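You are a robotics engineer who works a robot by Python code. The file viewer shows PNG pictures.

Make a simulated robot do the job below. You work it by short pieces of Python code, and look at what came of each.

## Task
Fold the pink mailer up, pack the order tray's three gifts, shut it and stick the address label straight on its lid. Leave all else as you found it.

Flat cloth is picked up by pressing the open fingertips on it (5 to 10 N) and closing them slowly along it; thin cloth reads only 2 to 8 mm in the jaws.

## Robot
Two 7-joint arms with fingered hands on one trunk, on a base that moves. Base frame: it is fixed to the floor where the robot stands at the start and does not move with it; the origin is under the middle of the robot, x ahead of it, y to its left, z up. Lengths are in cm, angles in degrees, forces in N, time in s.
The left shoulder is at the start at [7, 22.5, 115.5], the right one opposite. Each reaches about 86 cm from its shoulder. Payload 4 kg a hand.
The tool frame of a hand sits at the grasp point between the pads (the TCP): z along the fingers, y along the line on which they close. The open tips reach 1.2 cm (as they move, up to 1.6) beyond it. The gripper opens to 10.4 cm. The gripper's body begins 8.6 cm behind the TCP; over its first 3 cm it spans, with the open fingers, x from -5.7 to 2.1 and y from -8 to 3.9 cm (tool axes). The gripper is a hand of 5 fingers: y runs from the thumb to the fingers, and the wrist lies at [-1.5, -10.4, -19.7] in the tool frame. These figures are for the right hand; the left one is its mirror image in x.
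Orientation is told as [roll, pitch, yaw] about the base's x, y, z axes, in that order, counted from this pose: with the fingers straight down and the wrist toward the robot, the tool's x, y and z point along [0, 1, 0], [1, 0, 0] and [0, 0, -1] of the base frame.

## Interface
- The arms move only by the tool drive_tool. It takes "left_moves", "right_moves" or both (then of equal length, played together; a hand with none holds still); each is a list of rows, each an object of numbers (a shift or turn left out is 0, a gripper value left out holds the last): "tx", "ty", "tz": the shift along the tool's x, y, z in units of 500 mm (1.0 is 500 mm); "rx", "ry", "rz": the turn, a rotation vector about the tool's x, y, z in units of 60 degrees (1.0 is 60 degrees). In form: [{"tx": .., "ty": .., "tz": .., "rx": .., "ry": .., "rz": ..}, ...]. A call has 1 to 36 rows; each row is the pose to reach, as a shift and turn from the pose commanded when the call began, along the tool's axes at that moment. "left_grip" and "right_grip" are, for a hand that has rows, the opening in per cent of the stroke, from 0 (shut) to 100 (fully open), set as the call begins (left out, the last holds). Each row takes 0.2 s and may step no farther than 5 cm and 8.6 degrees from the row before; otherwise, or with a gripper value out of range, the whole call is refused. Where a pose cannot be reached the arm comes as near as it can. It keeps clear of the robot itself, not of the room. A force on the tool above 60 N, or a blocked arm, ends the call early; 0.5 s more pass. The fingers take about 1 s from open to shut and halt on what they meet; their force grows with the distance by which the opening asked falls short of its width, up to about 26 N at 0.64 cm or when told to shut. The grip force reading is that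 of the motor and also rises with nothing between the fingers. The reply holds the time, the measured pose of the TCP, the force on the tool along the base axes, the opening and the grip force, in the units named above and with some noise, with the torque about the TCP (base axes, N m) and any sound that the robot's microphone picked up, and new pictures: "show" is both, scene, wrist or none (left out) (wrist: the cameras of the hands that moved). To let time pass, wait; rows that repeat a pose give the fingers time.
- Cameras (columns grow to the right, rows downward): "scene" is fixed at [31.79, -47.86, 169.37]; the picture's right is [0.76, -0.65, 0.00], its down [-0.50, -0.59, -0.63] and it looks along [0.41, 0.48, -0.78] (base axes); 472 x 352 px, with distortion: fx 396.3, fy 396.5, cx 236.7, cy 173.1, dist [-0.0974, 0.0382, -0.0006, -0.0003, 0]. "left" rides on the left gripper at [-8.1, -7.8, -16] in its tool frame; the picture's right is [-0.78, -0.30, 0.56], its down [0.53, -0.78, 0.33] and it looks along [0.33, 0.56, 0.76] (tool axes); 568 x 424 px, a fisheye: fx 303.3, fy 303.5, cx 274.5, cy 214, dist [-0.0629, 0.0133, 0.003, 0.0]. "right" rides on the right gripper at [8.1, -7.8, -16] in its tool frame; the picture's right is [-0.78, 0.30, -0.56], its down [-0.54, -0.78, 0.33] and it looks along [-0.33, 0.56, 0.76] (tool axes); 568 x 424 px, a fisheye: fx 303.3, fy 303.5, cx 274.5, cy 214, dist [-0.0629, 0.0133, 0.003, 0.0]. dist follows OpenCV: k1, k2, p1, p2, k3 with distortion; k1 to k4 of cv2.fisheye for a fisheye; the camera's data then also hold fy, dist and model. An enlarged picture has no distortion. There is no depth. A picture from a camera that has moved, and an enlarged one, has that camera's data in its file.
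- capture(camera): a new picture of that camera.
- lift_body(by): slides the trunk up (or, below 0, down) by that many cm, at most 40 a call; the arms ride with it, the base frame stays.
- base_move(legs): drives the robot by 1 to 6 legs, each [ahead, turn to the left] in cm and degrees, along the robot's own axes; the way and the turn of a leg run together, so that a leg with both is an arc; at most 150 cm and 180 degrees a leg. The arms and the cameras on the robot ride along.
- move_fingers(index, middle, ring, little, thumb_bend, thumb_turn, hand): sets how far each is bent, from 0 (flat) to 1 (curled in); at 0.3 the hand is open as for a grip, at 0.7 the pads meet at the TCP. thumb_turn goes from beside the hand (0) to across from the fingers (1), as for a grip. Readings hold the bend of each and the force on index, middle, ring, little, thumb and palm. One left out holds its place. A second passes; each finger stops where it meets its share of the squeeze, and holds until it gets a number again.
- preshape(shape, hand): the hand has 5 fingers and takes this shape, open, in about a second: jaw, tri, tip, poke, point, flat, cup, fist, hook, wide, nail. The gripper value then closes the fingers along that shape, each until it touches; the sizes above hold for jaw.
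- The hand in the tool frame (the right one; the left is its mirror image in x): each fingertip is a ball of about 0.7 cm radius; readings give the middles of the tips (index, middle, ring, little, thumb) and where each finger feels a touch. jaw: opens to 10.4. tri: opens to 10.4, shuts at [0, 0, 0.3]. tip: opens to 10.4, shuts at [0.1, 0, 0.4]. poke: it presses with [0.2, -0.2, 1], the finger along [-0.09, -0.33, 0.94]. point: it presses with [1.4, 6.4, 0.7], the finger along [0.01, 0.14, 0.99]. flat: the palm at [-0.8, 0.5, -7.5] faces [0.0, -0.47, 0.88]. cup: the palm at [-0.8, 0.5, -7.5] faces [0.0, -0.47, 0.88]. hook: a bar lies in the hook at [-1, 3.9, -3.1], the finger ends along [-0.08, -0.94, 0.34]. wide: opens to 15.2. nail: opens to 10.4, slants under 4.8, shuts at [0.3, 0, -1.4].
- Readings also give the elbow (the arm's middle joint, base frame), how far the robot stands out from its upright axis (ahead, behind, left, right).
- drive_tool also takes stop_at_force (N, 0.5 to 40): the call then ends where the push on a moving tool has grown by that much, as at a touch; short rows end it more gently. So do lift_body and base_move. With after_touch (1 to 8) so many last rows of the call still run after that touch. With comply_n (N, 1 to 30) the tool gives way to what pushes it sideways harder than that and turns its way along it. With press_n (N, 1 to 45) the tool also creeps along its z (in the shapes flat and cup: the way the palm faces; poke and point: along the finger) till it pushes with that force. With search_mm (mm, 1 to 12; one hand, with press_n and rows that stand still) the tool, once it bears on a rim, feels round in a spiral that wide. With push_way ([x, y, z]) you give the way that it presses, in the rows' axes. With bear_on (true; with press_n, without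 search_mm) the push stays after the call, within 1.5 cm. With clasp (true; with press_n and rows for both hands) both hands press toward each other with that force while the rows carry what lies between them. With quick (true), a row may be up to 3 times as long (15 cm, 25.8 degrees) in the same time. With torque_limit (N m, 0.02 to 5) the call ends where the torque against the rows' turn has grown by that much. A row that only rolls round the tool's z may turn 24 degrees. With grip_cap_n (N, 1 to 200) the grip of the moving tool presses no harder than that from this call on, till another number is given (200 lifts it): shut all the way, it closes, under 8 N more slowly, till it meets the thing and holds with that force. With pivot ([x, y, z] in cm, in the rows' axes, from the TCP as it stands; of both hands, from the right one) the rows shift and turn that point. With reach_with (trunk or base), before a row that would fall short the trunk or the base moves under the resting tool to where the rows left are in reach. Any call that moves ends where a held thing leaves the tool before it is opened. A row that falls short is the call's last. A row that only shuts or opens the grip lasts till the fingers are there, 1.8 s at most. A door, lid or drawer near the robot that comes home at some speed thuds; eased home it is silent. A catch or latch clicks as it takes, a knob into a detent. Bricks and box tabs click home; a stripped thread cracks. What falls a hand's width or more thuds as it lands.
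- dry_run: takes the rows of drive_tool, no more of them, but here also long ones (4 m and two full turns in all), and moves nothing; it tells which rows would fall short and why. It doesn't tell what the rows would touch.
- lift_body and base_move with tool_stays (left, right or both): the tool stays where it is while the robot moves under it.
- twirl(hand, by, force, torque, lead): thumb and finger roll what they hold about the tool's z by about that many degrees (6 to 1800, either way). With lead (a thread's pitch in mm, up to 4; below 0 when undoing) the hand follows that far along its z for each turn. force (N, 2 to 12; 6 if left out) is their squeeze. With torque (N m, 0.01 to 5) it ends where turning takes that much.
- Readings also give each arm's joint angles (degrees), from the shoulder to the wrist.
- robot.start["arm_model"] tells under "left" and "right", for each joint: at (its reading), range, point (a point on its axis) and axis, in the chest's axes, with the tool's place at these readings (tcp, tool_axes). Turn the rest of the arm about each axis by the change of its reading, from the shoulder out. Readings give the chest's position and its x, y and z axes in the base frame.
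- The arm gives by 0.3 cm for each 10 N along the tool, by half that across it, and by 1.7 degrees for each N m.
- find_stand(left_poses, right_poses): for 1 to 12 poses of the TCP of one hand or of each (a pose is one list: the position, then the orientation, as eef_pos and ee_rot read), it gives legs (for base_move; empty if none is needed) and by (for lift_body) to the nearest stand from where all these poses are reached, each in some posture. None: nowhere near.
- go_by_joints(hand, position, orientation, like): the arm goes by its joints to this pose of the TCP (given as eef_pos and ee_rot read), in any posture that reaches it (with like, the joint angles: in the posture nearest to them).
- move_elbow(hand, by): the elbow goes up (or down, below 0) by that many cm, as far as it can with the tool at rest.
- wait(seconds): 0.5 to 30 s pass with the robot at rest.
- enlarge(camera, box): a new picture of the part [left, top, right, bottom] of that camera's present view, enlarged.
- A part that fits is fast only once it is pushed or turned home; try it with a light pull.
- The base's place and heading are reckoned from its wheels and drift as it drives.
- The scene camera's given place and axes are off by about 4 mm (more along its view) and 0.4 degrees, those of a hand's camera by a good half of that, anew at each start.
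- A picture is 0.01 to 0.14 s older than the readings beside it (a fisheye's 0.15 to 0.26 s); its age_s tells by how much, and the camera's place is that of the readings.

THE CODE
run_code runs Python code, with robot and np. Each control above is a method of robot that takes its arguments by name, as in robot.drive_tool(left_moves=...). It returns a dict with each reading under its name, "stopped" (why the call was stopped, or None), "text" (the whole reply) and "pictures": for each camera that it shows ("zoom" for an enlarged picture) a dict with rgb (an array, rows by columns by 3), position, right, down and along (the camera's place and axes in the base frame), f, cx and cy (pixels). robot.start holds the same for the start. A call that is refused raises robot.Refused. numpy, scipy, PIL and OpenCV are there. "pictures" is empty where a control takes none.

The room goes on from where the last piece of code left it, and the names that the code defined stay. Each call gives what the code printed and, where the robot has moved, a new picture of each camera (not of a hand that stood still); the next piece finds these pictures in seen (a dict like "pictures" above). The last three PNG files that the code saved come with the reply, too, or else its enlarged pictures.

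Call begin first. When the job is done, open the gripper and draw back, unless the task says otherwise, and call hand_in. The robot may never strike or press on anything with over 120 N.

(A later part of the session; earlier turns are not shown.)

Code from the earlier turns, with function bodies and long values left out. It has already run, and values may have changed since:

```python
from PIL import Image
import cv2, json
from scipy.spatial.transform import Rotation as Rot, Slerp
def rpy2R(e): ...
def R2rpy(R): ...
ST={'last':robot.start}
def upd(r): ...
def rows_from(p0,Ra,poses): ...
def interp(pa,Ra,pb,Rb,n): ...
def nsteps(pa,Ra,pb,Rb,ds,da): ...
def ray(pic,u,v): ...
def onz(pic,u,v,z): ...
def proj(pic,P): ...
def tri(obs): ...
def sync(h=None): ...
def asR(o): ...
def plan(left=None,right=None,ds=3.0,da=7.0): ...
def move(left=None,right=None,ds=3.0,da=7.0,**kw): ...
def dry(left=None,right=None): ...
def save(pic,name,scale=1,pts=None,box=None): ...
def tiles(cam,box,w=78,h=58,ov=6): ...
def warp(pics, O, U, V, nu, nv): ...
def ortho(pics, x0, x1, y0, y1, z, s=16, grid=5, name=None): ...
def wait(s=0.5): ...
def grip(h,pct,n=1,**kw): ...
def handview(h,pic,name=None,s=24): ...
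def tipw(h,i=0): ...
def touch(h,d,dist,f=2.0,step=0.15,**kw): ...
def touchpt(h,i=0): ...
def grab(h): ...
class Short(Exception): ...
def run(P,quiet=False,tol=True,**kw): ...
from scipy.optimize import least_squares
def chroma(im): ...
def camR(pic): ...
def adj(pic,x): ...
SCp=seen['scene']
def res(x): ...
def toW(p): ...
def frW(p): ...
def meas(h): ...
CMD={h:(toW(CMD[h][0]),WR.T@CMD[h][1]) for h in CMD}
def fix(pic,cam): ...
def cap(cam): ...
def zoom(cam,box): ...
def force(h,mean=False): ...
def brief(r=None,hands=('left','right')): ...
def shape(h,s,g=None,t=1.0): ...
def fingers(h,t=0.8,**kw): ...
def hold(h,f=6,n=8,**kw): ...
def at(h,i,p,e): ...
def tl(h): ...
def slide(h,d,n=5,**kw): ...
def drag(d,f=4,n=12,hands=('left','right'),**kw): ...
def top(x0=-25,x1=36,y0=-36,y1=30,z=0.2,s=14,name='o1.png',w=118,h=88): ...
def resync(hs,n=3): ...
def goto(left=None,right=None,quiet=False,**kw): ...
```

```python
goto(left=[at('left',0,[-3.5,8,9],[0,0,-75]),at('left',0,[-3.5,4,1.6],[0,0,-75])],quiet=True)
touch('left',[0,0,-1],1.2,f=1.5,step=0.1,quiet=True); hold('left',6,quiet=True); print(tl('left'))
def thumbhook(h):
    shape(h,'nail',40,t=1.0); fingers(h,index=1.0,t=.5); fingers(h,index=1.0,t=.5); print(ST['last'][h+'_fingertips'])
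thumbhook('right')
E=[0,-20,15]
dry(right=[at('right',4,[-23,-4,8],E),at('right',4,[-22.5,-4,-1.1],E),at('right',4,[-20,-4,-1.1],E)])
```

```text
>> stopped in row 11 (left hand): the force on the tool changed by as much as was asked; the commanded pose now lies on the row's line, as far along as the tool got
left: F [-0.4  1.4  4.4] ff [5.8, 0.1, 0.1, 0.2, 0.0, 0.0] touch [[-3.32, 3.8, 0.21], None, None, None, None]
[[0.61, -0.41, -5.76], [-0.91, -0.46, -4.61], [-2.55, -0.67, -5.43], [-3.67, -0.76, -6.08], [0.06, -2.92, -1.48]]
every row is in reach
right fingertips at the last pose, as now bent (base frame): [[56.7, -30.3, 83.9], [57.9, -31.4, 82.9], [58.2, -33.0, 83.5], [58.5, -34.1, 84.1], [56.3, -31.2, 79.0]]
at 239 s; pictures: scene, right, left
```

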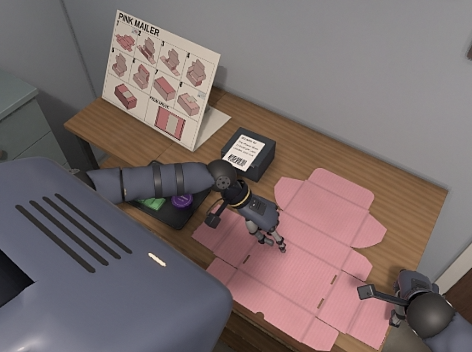

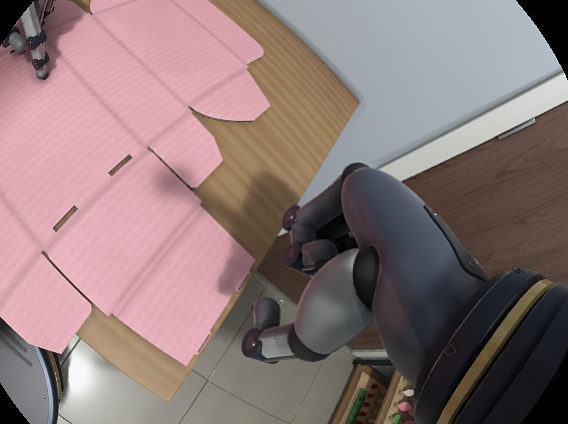

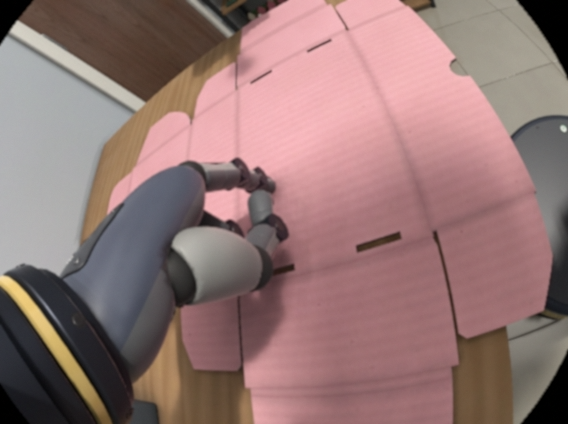

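```python
goto(right=[at('right',4,[-22.5,-5,8],E),at('right',4,[-22.5,-4,-1.2],E)],quiet=True)
move(right=[at('right',4,[-19.9,-4,-1.2],E)],ds=0.7)
def arcpt(H,out,th,r,off=0.8,up=np.array([0,0,1.])):
    # H hinge point, out = direction of the flat panel, th = fold angle; fingertip centre on the outer face
    t=np.radians(th); out=np.array(out,float); up=np.array(up,float)
    return np.array(H,float)+r*(np.cos(t)*out+np.sin(t)*up)+off*(np.sin(t)*out-np.cos(t)*up)
HF=[-13.55,-4,0.1]
for th in [5,12,20,30,45,60]:
    move(right=[at('right',4,arcpt(HF,[-1,0,0],th,6.35-0.5*th/60),E)],ds=0.5,quiet=True); wait(.5); print(th,tipw('right',4),tl('right'))
print(tl('left'))
```

```text
t=244.8
 right: pos [-16.65  -3.29  -1.68] rpy [ -0.1 -20.3  15. ] F [-0.4 -0.8  0.2] w 3.43 ff [0.0, 0.0, 0.0, 0.1, 0.0, 0.1] idx [-19.11  -3.3    3.58] thumb [-19.8   -4.07  -1.31] q [33.7, 37.0, -98.6, 118.3, -29.8, -75.6, 94.2]
5 [-19.72  -4.01  -0.41] right: F [-0.4 -0.2 -1.2] ff [0.1, 0.1, 0.1, 0.1, 1.0, 0.0] touch [None, None, None, None, [-19.74, -3.98, 0.21]]
12 [-19.78  -3.96   0.34] right: F [-0.6 -1.1 -1.3] ff [0.0, 0.1, 0.0, 0.0, 1.4, 0.1] touch [None, None, None, None, [-19.75, -3.9, 1.05]]
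20 [-19.57  -3.85   1.27] right: F [-0.8 -1.  -1.2] ff [0.1, 0.0, 0.1, 0.1, 1.7, 0.0] touch [None, None, None, None, [-19.37, -3.84, 1.93]]
30 [-19.07  -3.95   2.35] right: F [-1.7 -0.7 -2.2] ff [0.0, 0.0, 0.1, 0.0, 2.3, 0.0] touch [None, None, None, None, [-18.91, -3.92, 3.04]]
45 [-18.3   -4.03   3.65] right: F [-3.1 -0.5 -1.7] ff [0.0, 0.0, 0.0, 0.1, 3.3, 0.0] touch [None, None, None, None, [-18.1, -4.14, 4.22]]
60 [-17.17  -4.22   4.5 ] right: F [-5.5 -2.3 -1.5] ff [0.0, 0.0, 0.1, 0.0, 5.9, 0.0] touch [None, None, None, None, [-18.66, -5.16, 5.86]]
left: F [ 5.  -0.4  7.2] ff [8.4, 0.1, 0.1, 0.0, 0.0, 0.0] touch [[-3.21, 3.33, 1.07], None, None, None, None]
at 254 s; pictures: scene, right, left
```

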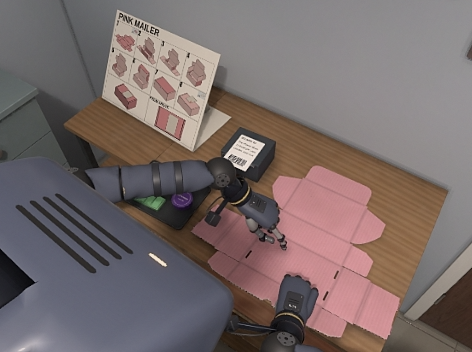

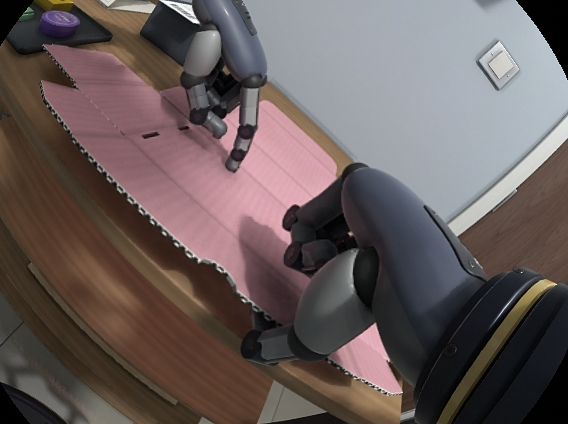

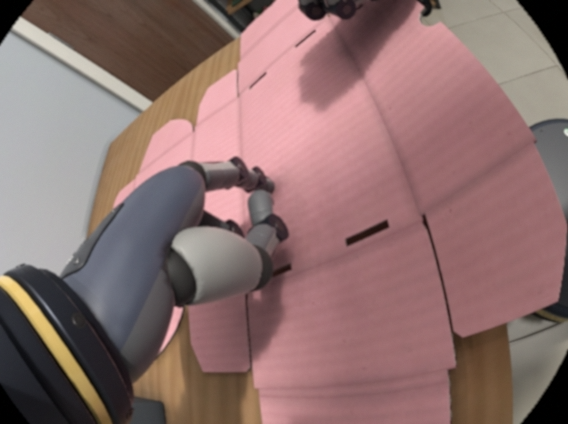

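```python
ZA=tiles('scene',[190,200,410,350],w=220,h=164)
move(right=[at('right',4,arcpt(HF,[-1,0,0],th,6.35-0.5*th/60),E) for th in [45,30,20,12,5]]+[at('right',4,[-19.9,-4,-1.2],E)],ds=0.6,quiet=True); wait(1)
print(tl('left')); print(tl('right'))
save(ZA[0],'z.png',2)
T=top()
```

```text
left: F [-1.3  1.4  4.6] ff [4.3, 0.0, 0.0, 0.0, 0.0, 0.0] touch [[-3.54, 3.69, 0.31], None, None, None, None]
right: F [-0.1  0.1  0.1] ff [0.1, 0.0, 0.0, 0.1, 0.0, 0.0] touch [None, None, None, None, None]
at 258 s; pictures: scene, right, left, z.png, o1.png
```

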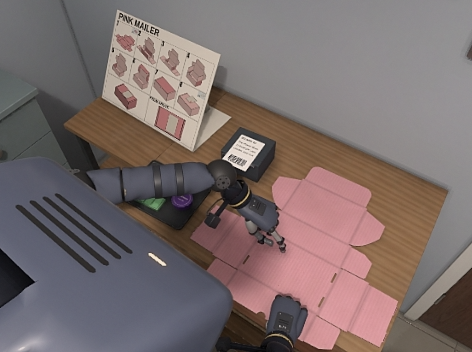

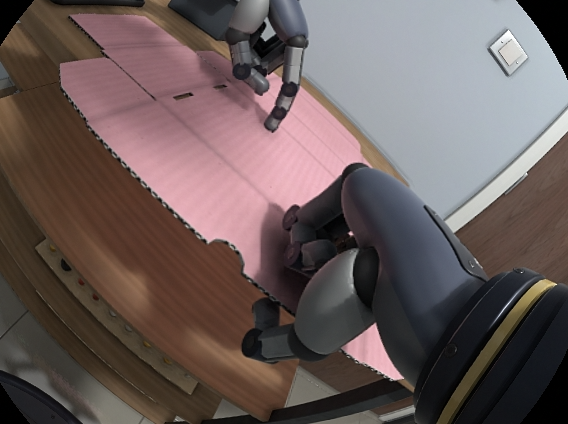

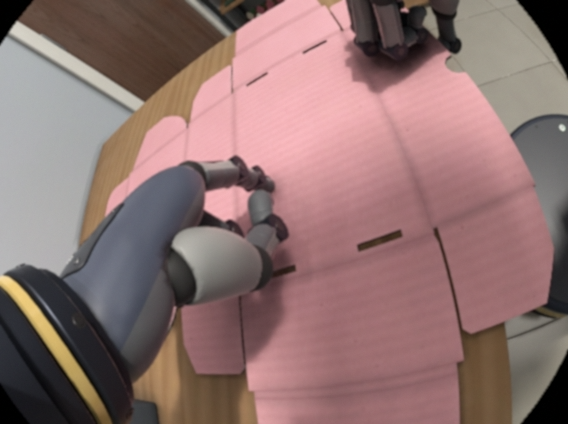

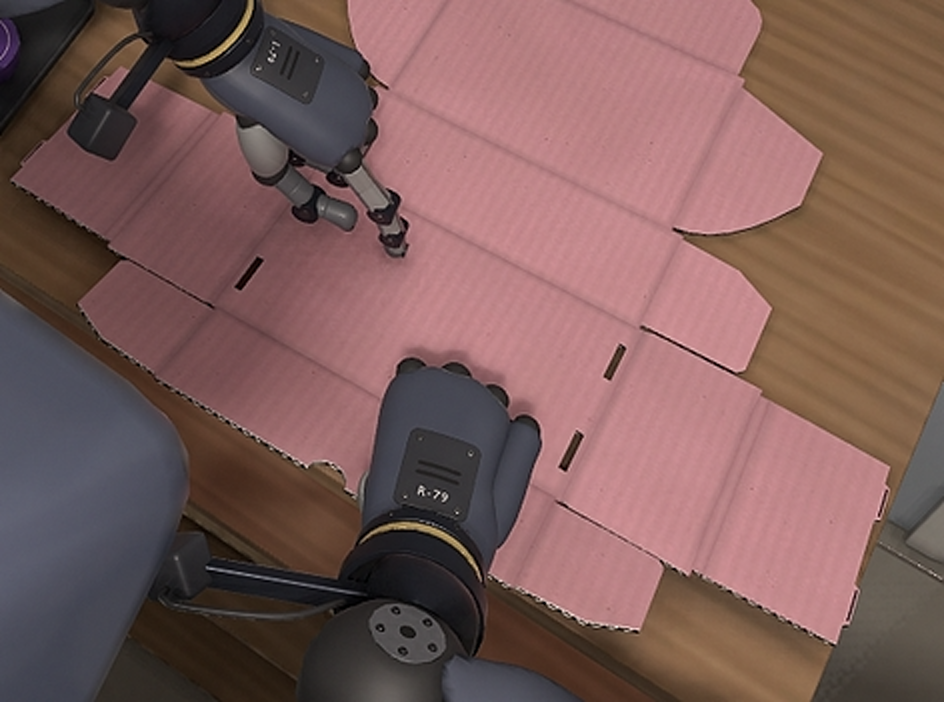

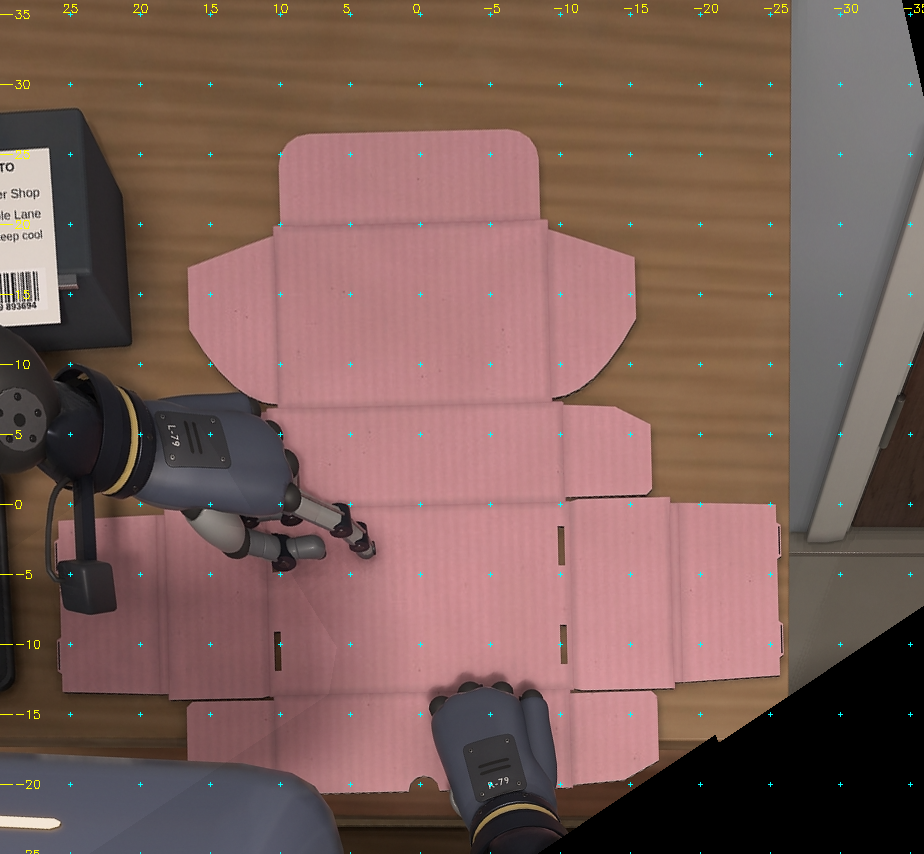

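```python
# wireframe model of the blank
def mir(P): return [(x,-y) for x,y in P]
ear=[(7.0,10.55),(7.0,16.45),(7.35,16.76),(12.0,16.76),(13.35,14.3),(13.6,10.55)]
dust=[(14.0,9.77),(14.6,11.6),(15.7,13.0),(17.4,14.5),(19.6,15.92),(23.93,15.92),(26.1,9.77)]
PAN={ # name:(parent,hinge point,axis,polygon)
 'base':(None,None,None,[(-6.7,-10.85),(6.7,-10.85),(6.7,10.85),(-6.7,10.85)]),
 'F':('base',(-6.7,0),(0,1,0),[(-6.7,-10.55),(-13.85,-10.55),(-13.85,-1.1),(-13.1,-.8),(-12.75,0),(-13.1,.8),(-13.85,1.1),(-13.85,10.55),(-6.7,10.55)]),
 'B':('base',(6.7,0),(0,-1,0),[(6.7,-10.55),(13.8,-10.55),(13.8,10.55),(6.7,10.55)]),
 'FL':('F',(0,10.55),(1,0,0),[(-x,y) for x,y in ear]),'FR':('F',(0,-10.55),(-1,0,0),mir([(-x,y) for x,y in ear])),
 'BL':('B',(0,10.55),(1,0,0),ear),'BR':('B',(0,-10.55),(-1,0,0),mir(ear)),
 'lid':('B',(13.8,0),(0,-1,0),[(13.8,-9.77),(26.8,-9.77),(26.8,9.77),(13.8,9.77)]),
 'T':('lid',(26.8,0),(0,-1,0),[(26.8,-9.27),(31.2,-9.27),(32.7,-8.65),(33.35,-7.1),(33.35,7.1),(32.7,8.65),(31.2,9.27),(26.8,9.27)]),
 'DL':('lid',(0,9.77),(1,0,0),dust),'DR':('lid',(0,-9.77),(-1,0,0),mir(dust)),
 'L':('base',(0,10.85),(1,0,0),[(-6.8,10.85),(6.8,10.85),(6.8,18.03),(-6.8,18.03)]),
 'Ls':('L',(0,18.03),(1,0,0),[(-6.4,18.03),(6.4,18.03),(6.4,18.65),(-6.4,18.65)]),
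 'Li':('Ls',(0,18.65),(1,0,0),[(-6.4,18.65),(6.4,18.65),(6.1,25.57),(-6.1,25.57)]),
}
for k in ('','s','i'):
    par,h,a,P=PAN['L'+k]; PAN['R'+k]=(par.replace('L','R'),(0,-h[1]),(-1,0,0),mir(P))
BOX=dict(x=-6.8,y=0.0,psi=1.4)
def frames(B):
    F={}
    Rb=Rot.from_euler('xyz',[B.get('rx',0),B.get('ry',0),B['psi']],degrees=True).as_matrix()
    F['base']=(Rb,np.array([B['x'],B['y'],0.1+B.get('z',0)]))
    for n,(par,h,a,P) in PAN.items():
        if par is None: continue
        Rp,tp=F[par]; Rh=Rot.from_rotvec(np.array(a,float)*np.radians(B.get(n,0))).as_matrix(); h3=np.array([*h,0.])
        F[n]=(Rp@Rh,tp+Rp@(h3-Rh@h3))
    return F
def bp(n,x,y,z=0,B=None):
    R,t=frames(B or BOX)[n]; return R@np.array([x,y,z],float)+t
def overlay(pic,B=None,scale=1,name=None,only=None,col=(0,255,0)):
    B=B or BOX; F=frames(B); im=np.ascontiguousarray(pic['rgb']).copy()
    if scale!=1: im=cv2.resize(im,None,fx=scale,fy=scale,interpolation=cv2.INTER_CUBIC)
    for n,(par,h,a,P) in PAN.items():
        if only and n not in only: continue
        R,t=F[n]; Q=np.array([[x,y,0] for x,y in P+P[:1]])@R.T+t
        Q=np.vstack([np.linspace(Q[i],Q[i+1],12) for i in range(len(Q)-1)])
        ok=(Q-pic['position'])@pic['along']>0.5
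        uv=(proj(pic,Q)+.5)*scale-.5
        for i in range(len(Q)-1):
            if ok[i] and ok[i+1] and np.abs(uv[i:i+2]).max()<5000: cv2.line(im,tuple(np.round(uv[i]*8).astype(int).tolist()),tuple(np.round(uv[i+1]*8).astype(int).tolist()),col,1,cv2.LINE_AA,3)
    if name: Image.fromarray(im).save(name)
    return im
sync('left'); slide('left',[0,0,2],3)
goto(left=[at('left',0,[-9,3.5,1.6],[0,0,-95])],quiet=True)
touch('left',[0,0,-1],1.2,f=1.5,step=0.1,quiet=True); hold('left',12,quiet=True); print(tl('left'))
HF=[-13.4,-4,0.1]
for th in [5,12,20,30,45,60]:
    move(right=[at('right',4,arcpt(HF,[-1,0,0],th,6.4-0.3*th/60),E)],ds=0.5,quiet=True); wait(.5); print(th,tipw('right',4),tl('right'),touchpt('left'))
print(tl('left'))
```

```text
>> stopped in row 11 (left hand): the force on the tool changed by as much as was asked; the commanded pose now lies on the row's line, as far along as the tool got
left: F [0.3 3.2 9.9] ff [11.6, 0.0, 0.1, 0.0, 0.0, 0.0] touch [[-9.09, 3.41, 0.33], None, None, None, None]
5 [-19.79  -3.96  -0.22] right: F [ 0.2  0.3 -1.1] ff [0.0, 0.1, 0.1, 0.1, 1.0, 0.0] touch [None, None, None, None, [-19.76, -4.04, 0.46]] [-9.24  3.12  0.26]
12 [-19.91  -4.06   0.57] right: F [ 0.4  0.1 -2.3] ff [0.0, 0.0, 0.0, 0.1, 2.1, 0.0] touch [None, None, None, None, [-19.92, -4.03, 1.21]] [-9.3   3.26  0.33]
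20 [-19.7   -4.16   1.18] right: F [-0.7 -0.9 -4. ] ff [0.0, 0.0, 0.1, 0.0, 3.5, 0.0] touch [None, None, None, None, [-19.53, -4.1, 1.81]] [-9.21  3.27  0.35]
30 [-19.12  -4.21   2.43] right: F [-1.4 -1.1 -4.2] ff [0.0, 0.1, 0.1, 0.0, 4.4, 0.1] touch [None, None, None, None, [-18.84, -4.17, 3.03]] [-9.26  3.1   0.3 ]
45 [-18.46  -4.08   3.7 ] right: F [-1.8 -1.6 -4.4] ff [0.1, 0.0, 0.0, 0.1, 4.0, 0.0] touch [None, None, None, None, [-18.02, -4.11, 4.18]] [-9.07  3.03  0.31]
60 [-17.27  -4.04   4.7 ] right: F [-2.6 -1.  -3.1] ff [0.0, 0.0, 0.0, 0.0, 3.9, 0.0] touch [None, None, None, None, [-16.85, -4.08, 5.07]] [-9.13  3.04  0.41]
left: F [ 1.   1.4 11.5] ff [11.3, 0.0, 0.0, 0.0, 0.0, 0.0] touch [[-9.13, 3.04, 0.41], None, None, None, None]
at 276 s; pictures: scene, right, left
```

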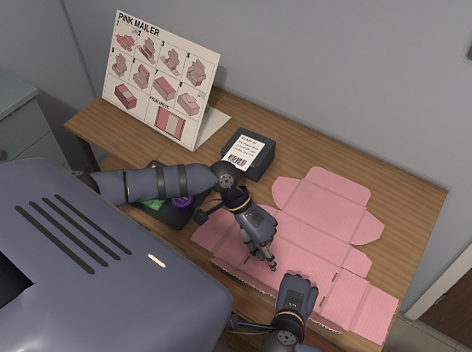

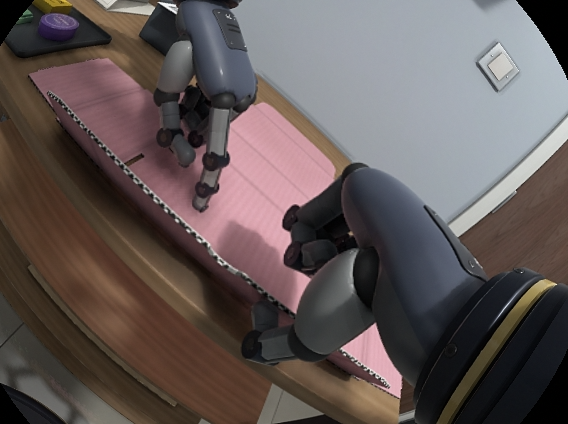

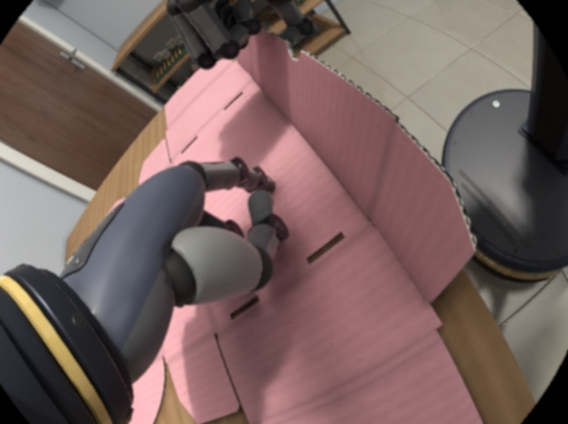

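```python
for th in [75,90,105]:
    move(right=[at('right',4,arcpt(HF,[-1,0,0],th,6.1),E)],ds=0.5,quiet=True); wait(.5); print(th,tipw('right',4),tl('right'),touchpt('left'))
a=cap('left')
for th in [98,91,84,77,70]:
    move(right=[at('right',4,arcpt(HF,[-1,0,0],th,6.1),E)],ds=0.5,quiet=True); wait(.5); print(th,tipw('right',4),tl('right'),touchpt('left'))
b=cap('left')
BOX['F']=105; i1=overlay(a,scale=1.5,only=['base','F','FL','FR','L'])
BOX['F']=80; i2=overlay(b,scale=1.5,only=['base','F','FL','FR','L'])
Image.fromarray(np.hstack([i1,i2])).save('z.png')
```

```text
75 [-15.93  -3.96   5.6 ] right: F [-3.  -0.5 -2.6] ff [0.1, 0.0, 0.0, 0.1, 3.6, 0.0] touch [None, None, None, None, [-15.2, -4.03, 5.83]] [-9.12  3.07  0.36]
90 [-14.4   -3.91   6.1 ] right: F [-3.8 -1.1 -1.9] ff [0.0, 0.0, 0.1, 0.0, 3.7, 0.0] touch [None, None, None, None, [-13.4, -4.07, 5.59]] [-9.03  3.09  0.37]
105 [-12.55  -3.8    6.25] right: F [-3.7 -0.4 -0.9] ff [0.0, 0.0, 0.0, 0.0, 3.3, 0.1] touch [None, None, None, None, [-11.71, -3.98, 5.67]] [-9.04  2.96  0.31]
98 [-13.55  -4.01   6.36] right: F [-2.2  0.2  1. ] ff [0.1, 0.0, 0.0, 0.0, 2.6, 0.1] touch [None, None, None, None, [-12.61, -4.15, 5.77]] [-9.05  3.17  0.32]
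91 [-14.07  -4.09   6.16] right: F [-2.   0.1  0.3] ff [0.0, 0.0, 0.1, 0.0, 2.0, 0.0] touch [None, None, None, None, [-13.29, -4.19, 5.57]] [-9.    2.98  0.35]
84 [-14.8   -4.15   5.98] right: F [-2.1  0.4  0.4] ff [0.0, 0.0, 0.0, 0.0, 1.4, 0.0] touch [None, None, None, None, [-14.02, -4.18, 5.65]] [-9.1   3.04  0.36]
77 [-15.77  -4.     5.86] right: F [-0.3 -0.4  0.1] ff [0.0, 0.1, 0.0, 0.0, 0.4, 0.0] touch [None, None, None, None, None] [-9.11  3.03  0.33]
70 [-16.35  -3.98   5.43] right: F [ 0.1  0.1 -0.3] ff [0.1, 0.0, 0.0, 0.0, 0.0, 0.0] touch [None, None, None, None, None] [-9.09  3.04  0.34]
at 288 s; pictures: scene, right, left, z.png
```

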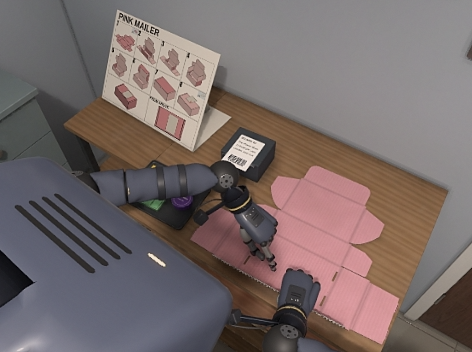

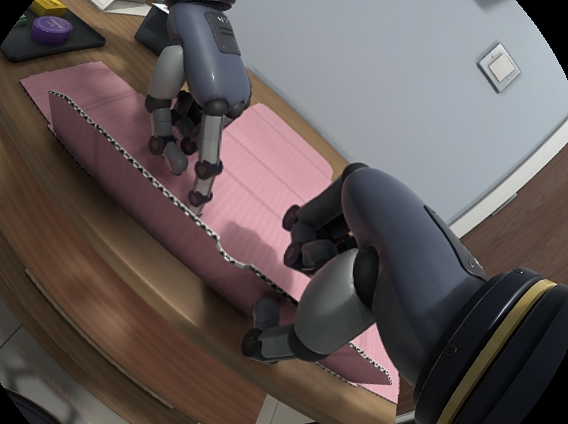

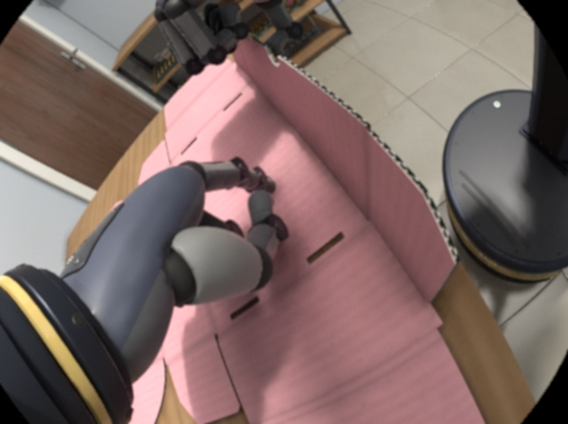

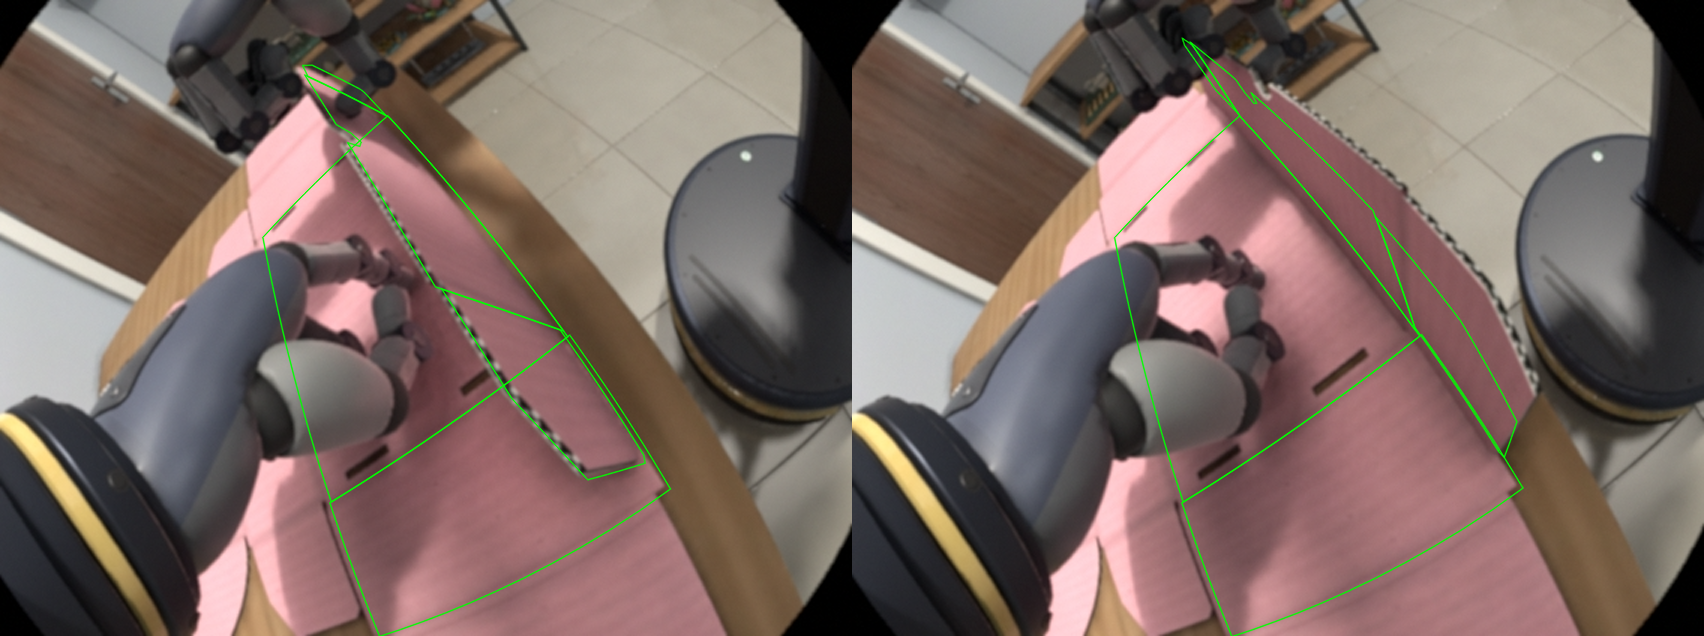

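```python
def fitB(obs,keys,B=None,prior=0.0):
    # obs: (pic,panel,(x,y),(u,v))
    B=dict(B or BOX); x0=np.array([B.get(k,0) for k in keys],float)
    def f(x):
        Bb=dict(B,**dict(zip(keys,x))); F=frames(Bb); out=[]
        for pic,n,xy,uv in obs:
            R,t=F[n]; P=R@np.array([*xy,0.])+t; o,d=ray(pic,*uv); e=P-o; out+=list(e-d*(e@d))
        return np.r_[out,(x-x0)*1e-3]
    s=least_squares(f,x0); print(dict(zip(keys,np.round(s.x,2).tolist())),'res',np.round(np.linalg.norm(s.fun[:3*len(obs)].reshape(-1,3),axis=1),2))
    return dict(B,**dict(zip(keys,s.x.tolist())))
def press_at(h,p,e,f=12,i=0,lift=2):
    sync(h); slide(h,[0,0,lift],max(3,int(lift)))
    goto(**{h:[at(h,i,[p[0],p[1],max(lift,1.7)],e),at(h,i,[p[0],p[1],1.5],e)]},quiet=True)
    touch(h,[0,0,-1],1.3,f=1.5,step=0.1,quiet=True); hold(h,f,quiet=True,push_way=list(map(float,CMD[h][1].T@np.array([0,0,-1.])))); print(tl(h))
press_at('left',[-5.8,4],[0,0,-95])
for th in [90,105,113,120]:
    move(right=[at('right',4,arcpt(HF,[-1,0,0],th,6.1),E)],ds=0.5,quiet=True); wait(.5); print(th,tipw('right',4),tl('right'),touchpt('left'))
a=cap('left')
move(right=[at('right',4,arcpt(HF,[-1,0,0],th,6.1),E) for th in [110,100,90,80,72]],ds=0.6,quiet=True); wait(.6)
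b=cap('left'); wait(10); c=cap('left')
BOX['F']=120; i1=overlay(a,scale=1.5,only=['base','F','FL','FR','L'])
BOX['F']=87; i2=overlay(b,scale=1.5,only=['base','F','FL','FR','L']); i3=overlay(c,scale=1.5,only=['base','F','FL','FR','L'])
Image.fromarray(np.hstack([i1[:,250:],i2[:,250:],i3[:,250:]])).save('z.png')
```

```text
!left off by 0.83 cm 1.8 deg
  >> stopped in row 6 (left hand): the force on the tool changed by as much as was asked; the commanded pose now lies on the row's line, as far along as the tool got
left: F [-0.9  3.2  9.2] ff [11.5, 0.0, 0.1, 0.1, 0.0, 0.0] touch [[-5.98, 3.66, 0.35], None, None, None, None]
90 [-14.32  -3.9    6.07] right: F [-2.2 -0.  -0.6] ff [0.1, 0.0, 0.0, 0.0, 1.9, 0.0] touch [None, None, None, None, [-13.33, -4.06, 5.45]] [-5.94  3.57  0.29]
105 [-12.77  -3.87   6.22] right: F [-2.8 -0.2  0.6] ff [0.0, 0.0, 0.0, 0.1, 2.8, 0.1] touch [None, None, None, None, [-11.83, -3.99, 5.51]] [-5.81  3.37  0.25]
113 [-11.91  -4.01   6.01] right: F [-3.2 -0.3 -0.4] ff [0.0, 0.0, 0.1, 0.0, 3.1, 0.0] touch [None, None, None, None, [-11.05, -4.16, 5.25]] [-5.73  3.4   0.43]
120 [-11.2   -3.78   5.79] right: F [-3.3  0.5  0.6] ff [0.0, 0.1, 0.0, 0.0, 3.3, 0.1] touch [None, None, None, None, [-10.32, -3.84, 5.12]] [-5.74  3.37  0.44]
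at 315 s; pictures: scene, left, z.png
```

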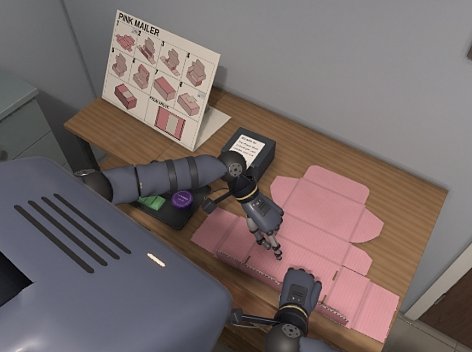

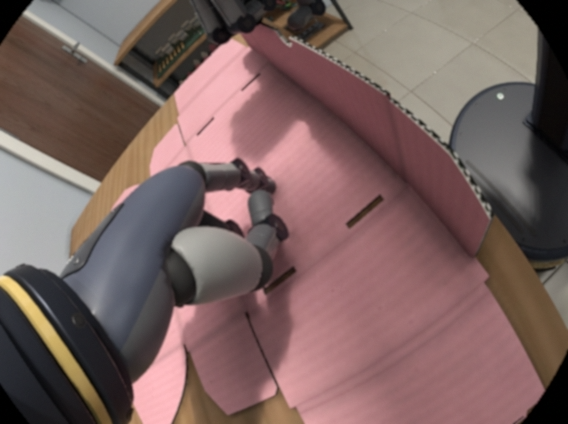

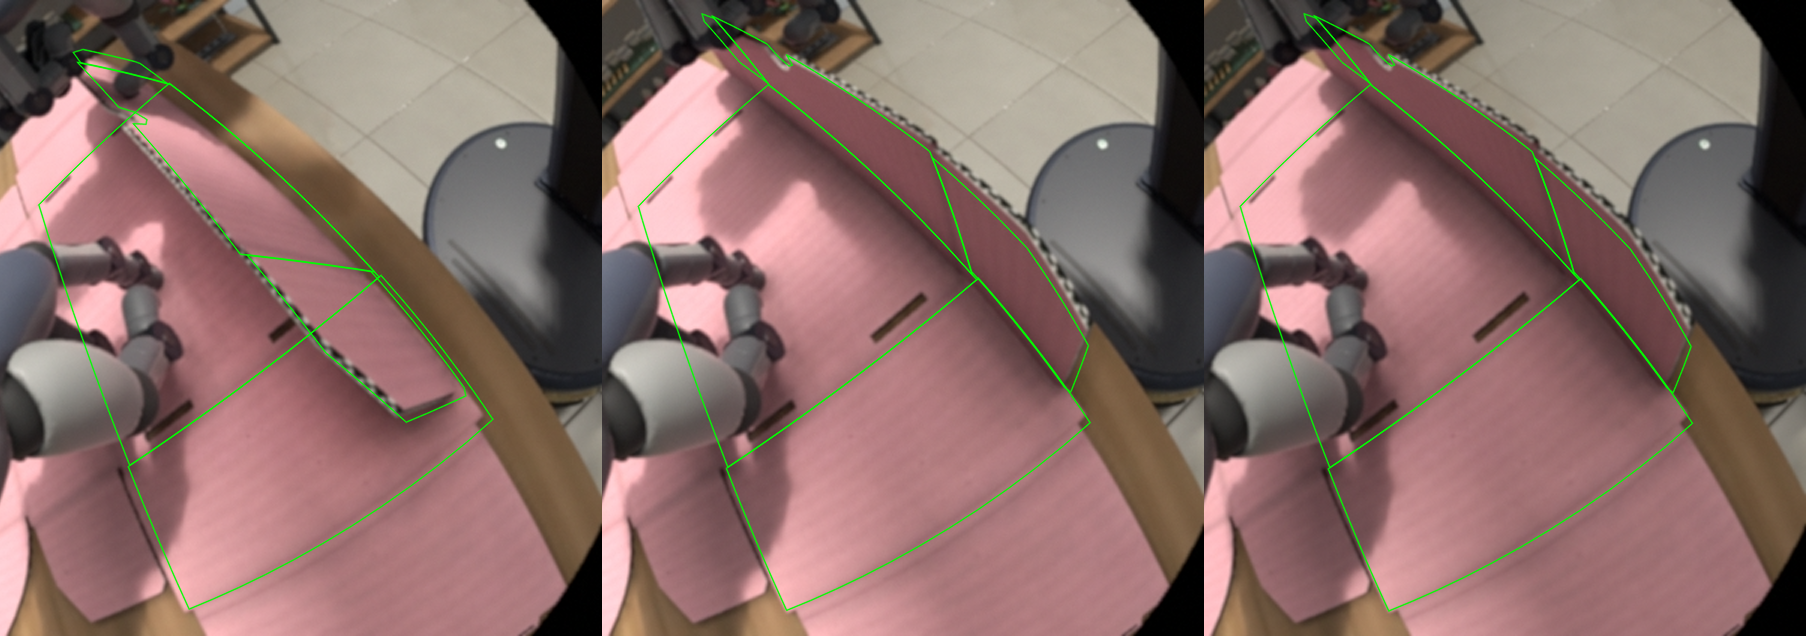

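```python
move(right=[at('right',4,arcpt(HF,[-1,0,0],th,6.1),E) for th in [85,100,112,123.5]],ds=0.5,quiet=True); wait(.6); print(tl('right'))
move(right=[at('right',4,arcpt(HF,[-1,0,0],th,6.1),E) for th in [110,100,90,80,70]],ds=0.6,quiet=True); wait(.6)
b=cap('left'); c=cap('right')
move(right=[at('right',4,[-18,-5,13],E),at('right',4,[-10,-30,16],E)],quiet=True)
sync('left'); slide('left',[0,0,12],6); resync(['left'])
goto(left=[at('left',0,[-6,20,16],[0,0,-40])],quiet=True)
BOX['F']=88
Z=zoom('scene',[185,160,425,340]); overlay(Z,scale=2.5,name='z.png')
overlay(b,scale=2,only=['base','F','FL','FR','L'],name='z2.png')
```

```text
right: F [-3.4  0.6  1.1] ff [0.1, 0.0, 0.0, 0.0, 3.2, 0.0] touch [None, None, None, None, [-10.0, -4.03, 5.02]]
  !left off by 0.87 cm 1.6 deg
at 332 s; pictures: scene, right, left, z.png, z2.png
```

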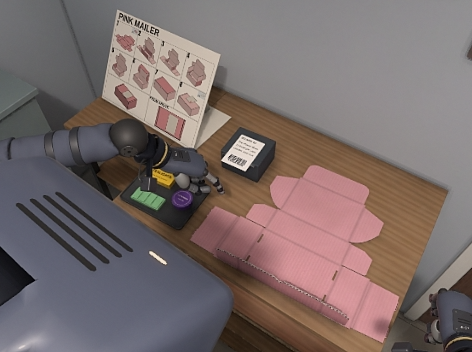

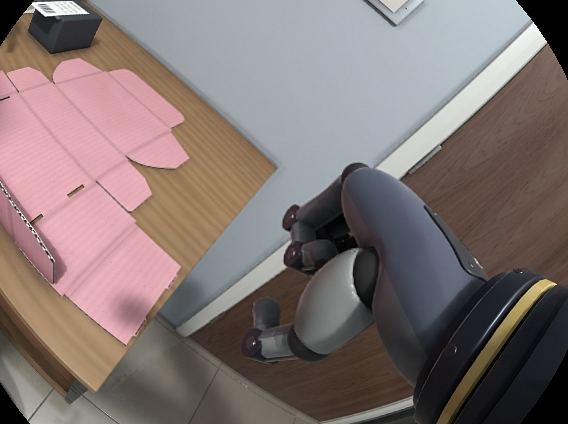

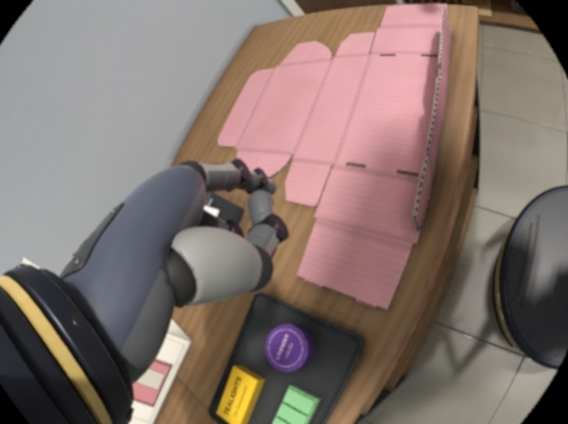

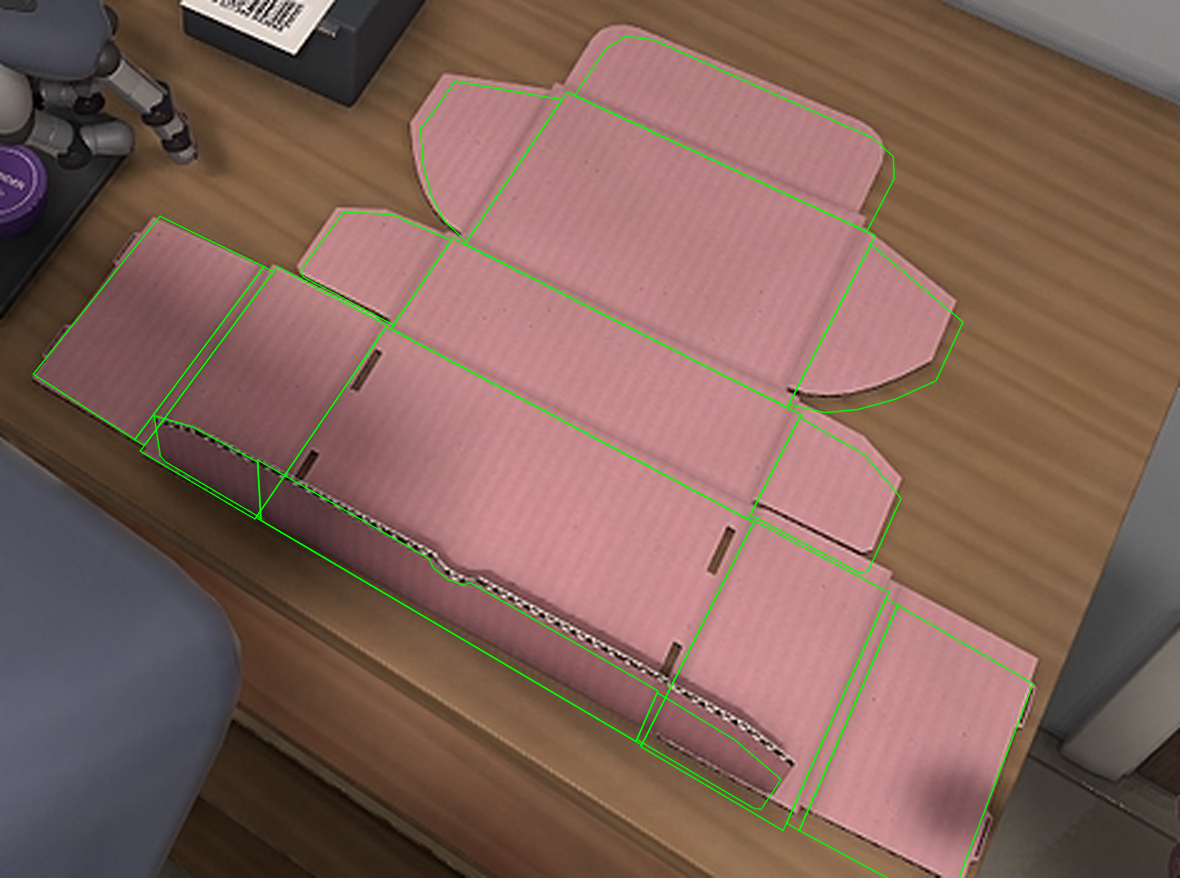

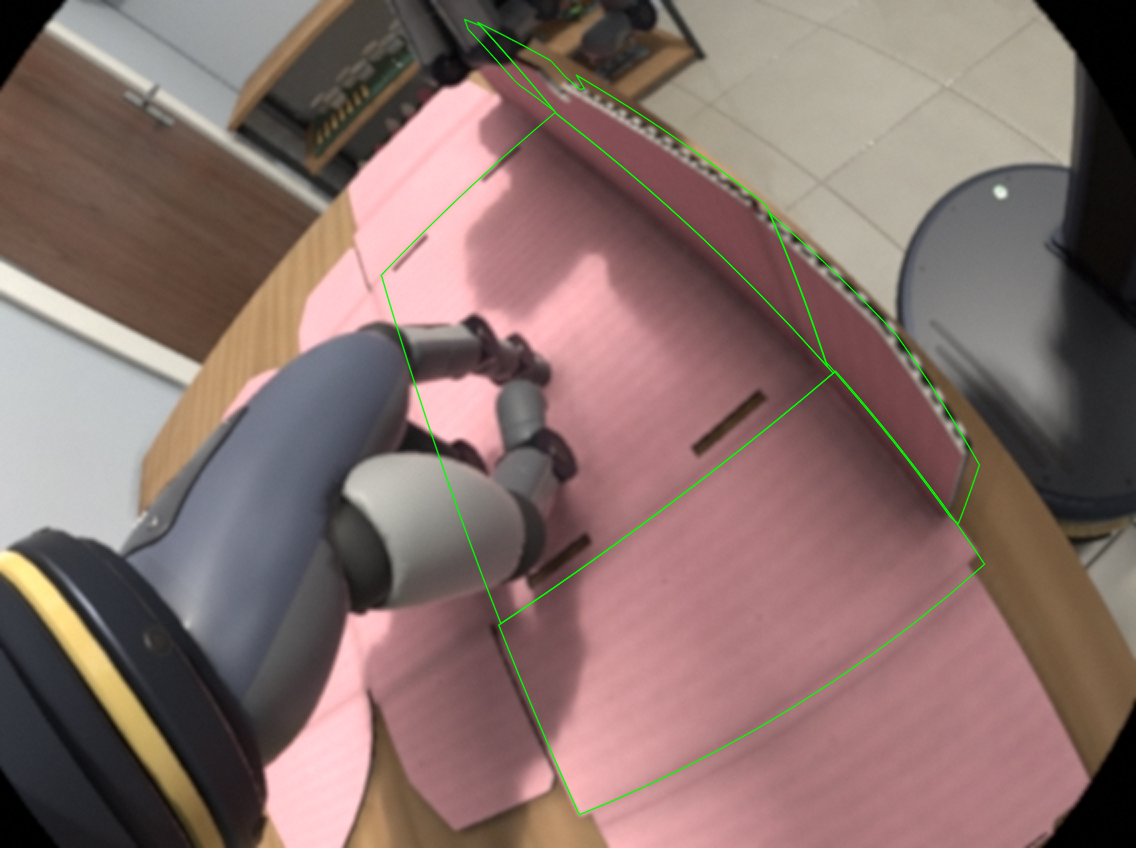

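```python
def px(pic,s,lst): return [(pic,n,xy,((u+.5)/s-.5,(v+.5)/s-.5)) for n,xy,(u,v) in lst]
BOX=fitB(px(Z,2.5,[('Li',(6.1,25.57),(156,217)),('Li',(-6.1,25.57),(35,378)),('Ri',(6.1,-25.57),(1037,660)),('DR',(23.93,-15.92),(955,301)),('DL',(23.93,15.92),(444,74)),('FR',(-12,-16.76),(794,763)),('FL',(-12,16.76),(157,417)),('lid',(26.8,9.77),(556,84)),('lid',(26.8,-9.77),(866,217))]),['x','y','psi','F'])
def rod(h):
    shape(h,'point',t=.5)
    for i in range(3): fingers(h,index=0.0,middle=1,ring=1,little=1,thumb_bend=1,thumb_turn=1,t=.5)
    print(ST['last'][h+'_fingertips'],ST['last'][h+'_bend'])
rod('right'); shape('left','jaw',45)
move(right=[([-2,-22,28],[70,0,0])],quiet=True); wait(.5)
p,R=meas('right'); c=proj(fix(SCp,'scene'),p+R@np.array([0,-1,-8]))[0]
Image.fromarray(handview('right',tiles('scene',[c[0]-115,c[1]-86,c[0]+115,c[1]+86],w=120,h=90),s=24)).save('hand.png')
```

```text
{'x': -6.23, 'y': 0.01, 'psi': 3.15, 'F': 87.03} res [0.07 0.08 0.1  0.05 0.08 0.04 0.03 0.06 0.06]
[[1.18, 9.84, -2.58], [-0.91, -0.67, -5.68], [-2.46, -0.97, -6.24], [-3.79, -0.97, -6.66], [1.07, 3.55, -3.4]] [0.0, 1.0, 1.0, 1.0, 1.0, 0.93]
at 346 s; pictures: scene, right, left, hand.png
```

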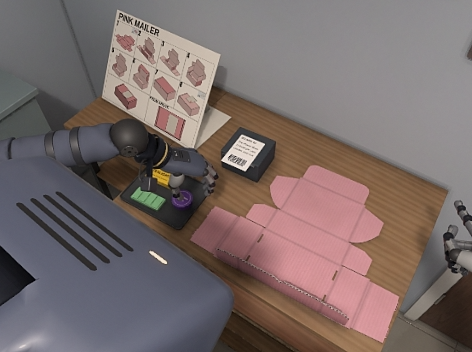

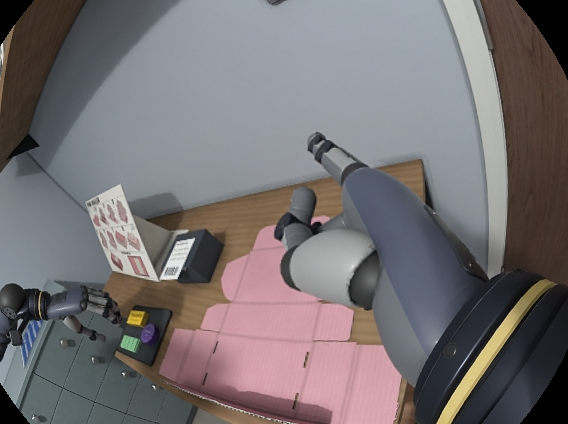

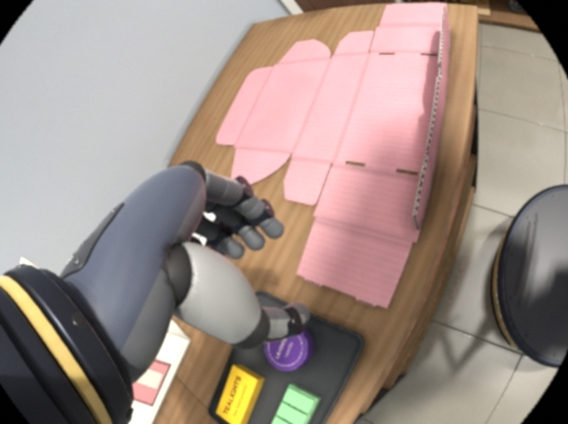

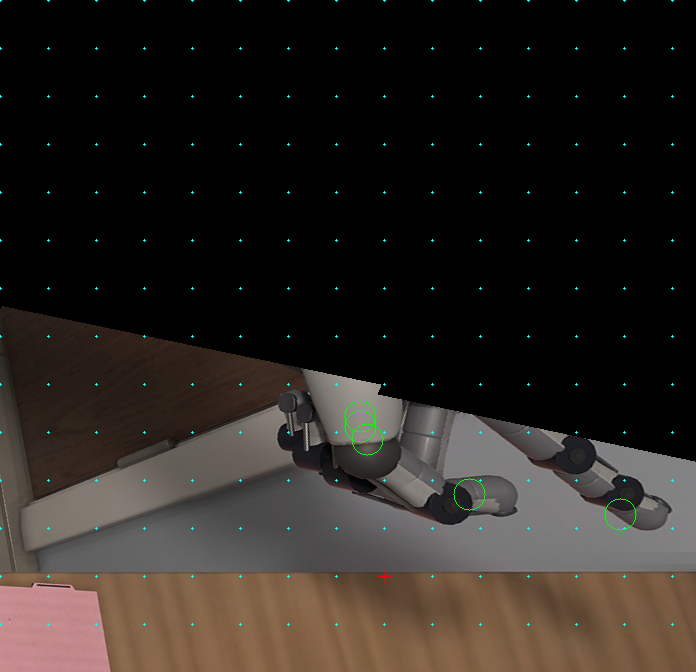

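```python
def rotw(pose,P,axis,deg):
    Q=Rot.from_rotvec(np.array(axis,float)/np.linalg.norm(axis)*np.radians(deg)).as_matrix(); p,R=pose
    return (np.array(P)+Q@(p-np.array(P)),Q@R)
def arcposes(pose,P,axis,deg,step=3):
    n=max(1,int(np.ceil(abs(deg)/step))); return [rotw(pose,P,axis,deg*k/n) for k in range(1,n+1)]
move(right=[([5,-30,22],[0,-20,70])],quiet=True)
g=bp('F',-11.6,4.5); EL=[0,-3,BOX['psi']]
goto(left=[(g+[0,0,9],EL),(g,EL)])
grip('left',0,n=6,grip_cap_n=14); wait(.5); print(tl('left'),ST['last']['left_gripper_width'],ST['last']['left_grasp_force'])
c0=np.array([BOX['x'],BOX['y'],0])
p,R=rotw(CMD['left'],c0,[0,0,1],-BOX['psi'])
move(left=[(p+[1.2,0,0],R)],ds=0.3,da=0.6); BOX.update(x=BOX['x']+1.2,psi=0)
H=bp('base',-6.7,0)
PIN0=CMD['left']
move(left=arcposes(PIN0,H,[0,1,0],-14,2)); wait(.5); print(tl('left'))
```

```text
t=353.3
 left: pos [-13.42   4.03   4.94] rpy [ 0.1 -2.8  3.3] F [ 0.2 -0.1  0. ] w 4.66 ff [0.0, 0.0, 0.1, 0.0, 0.1, 0.0] idx [-10.39   3.56   4.7 ] thumb [-16.5    3.89   4.53] q [37.9, 22.2, -78.4, 118.1, 2.5, -96.0, 79.5]
left: F [-0.3  0.3  0. ] ff [7.6, 3.4, 1.6, 0.3, 12.7, 0.0] touch [[-13.2, 3.34, 4.58], [-13.48, 5.12, 4.56], [-13.7, 6.74, 4.84], None, [-13.63, 3.89, 4.7]] 0.0 14.1
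t=358.1
 left: pos [-12.05   4.15   4.94] rpy [ 0.  -2.9  0.3] F [0.3 0.4 0.5] w 0.0 ff [7.9, 2.9, 0.6, 0.0, 12.2, 0.0] idx [-11.54   3.51   4.51] thumb [-12.84   4.02   4.63] q [39.2, 23.6, -77.5, 116.6, 4.6, -91.4, 76.6]
t=359.7
 left: pos [-13.32   4.31   4.81] rpy [  0.1 -16.9   0.1] F [-0.3 -0.6  3.4] w 0.0 ff [8.7, 3.5, 1.3, 0.3, 12.9, 0.1] idx [-12.65   3.72   4.63] thumb [-13.92   4.23   4.36] q [35.5, 25.5, -85.9, 119.8, -16.4, -90.5, 83.3]
left: F [-0.3 -0.2  3.1] ff [8.8, 3.7, 1.3, 0.4, 13.0, 0.0] touch [[-13.12, 3.74, 4.42], [-13.17, 5.39, 4.38], [-13.54, 6.99, 4.88], [-14.0, 8.49, 5.82], [-13.47, 4.33, 4.43]]
at 360 s; pictures: scene, right, left
```

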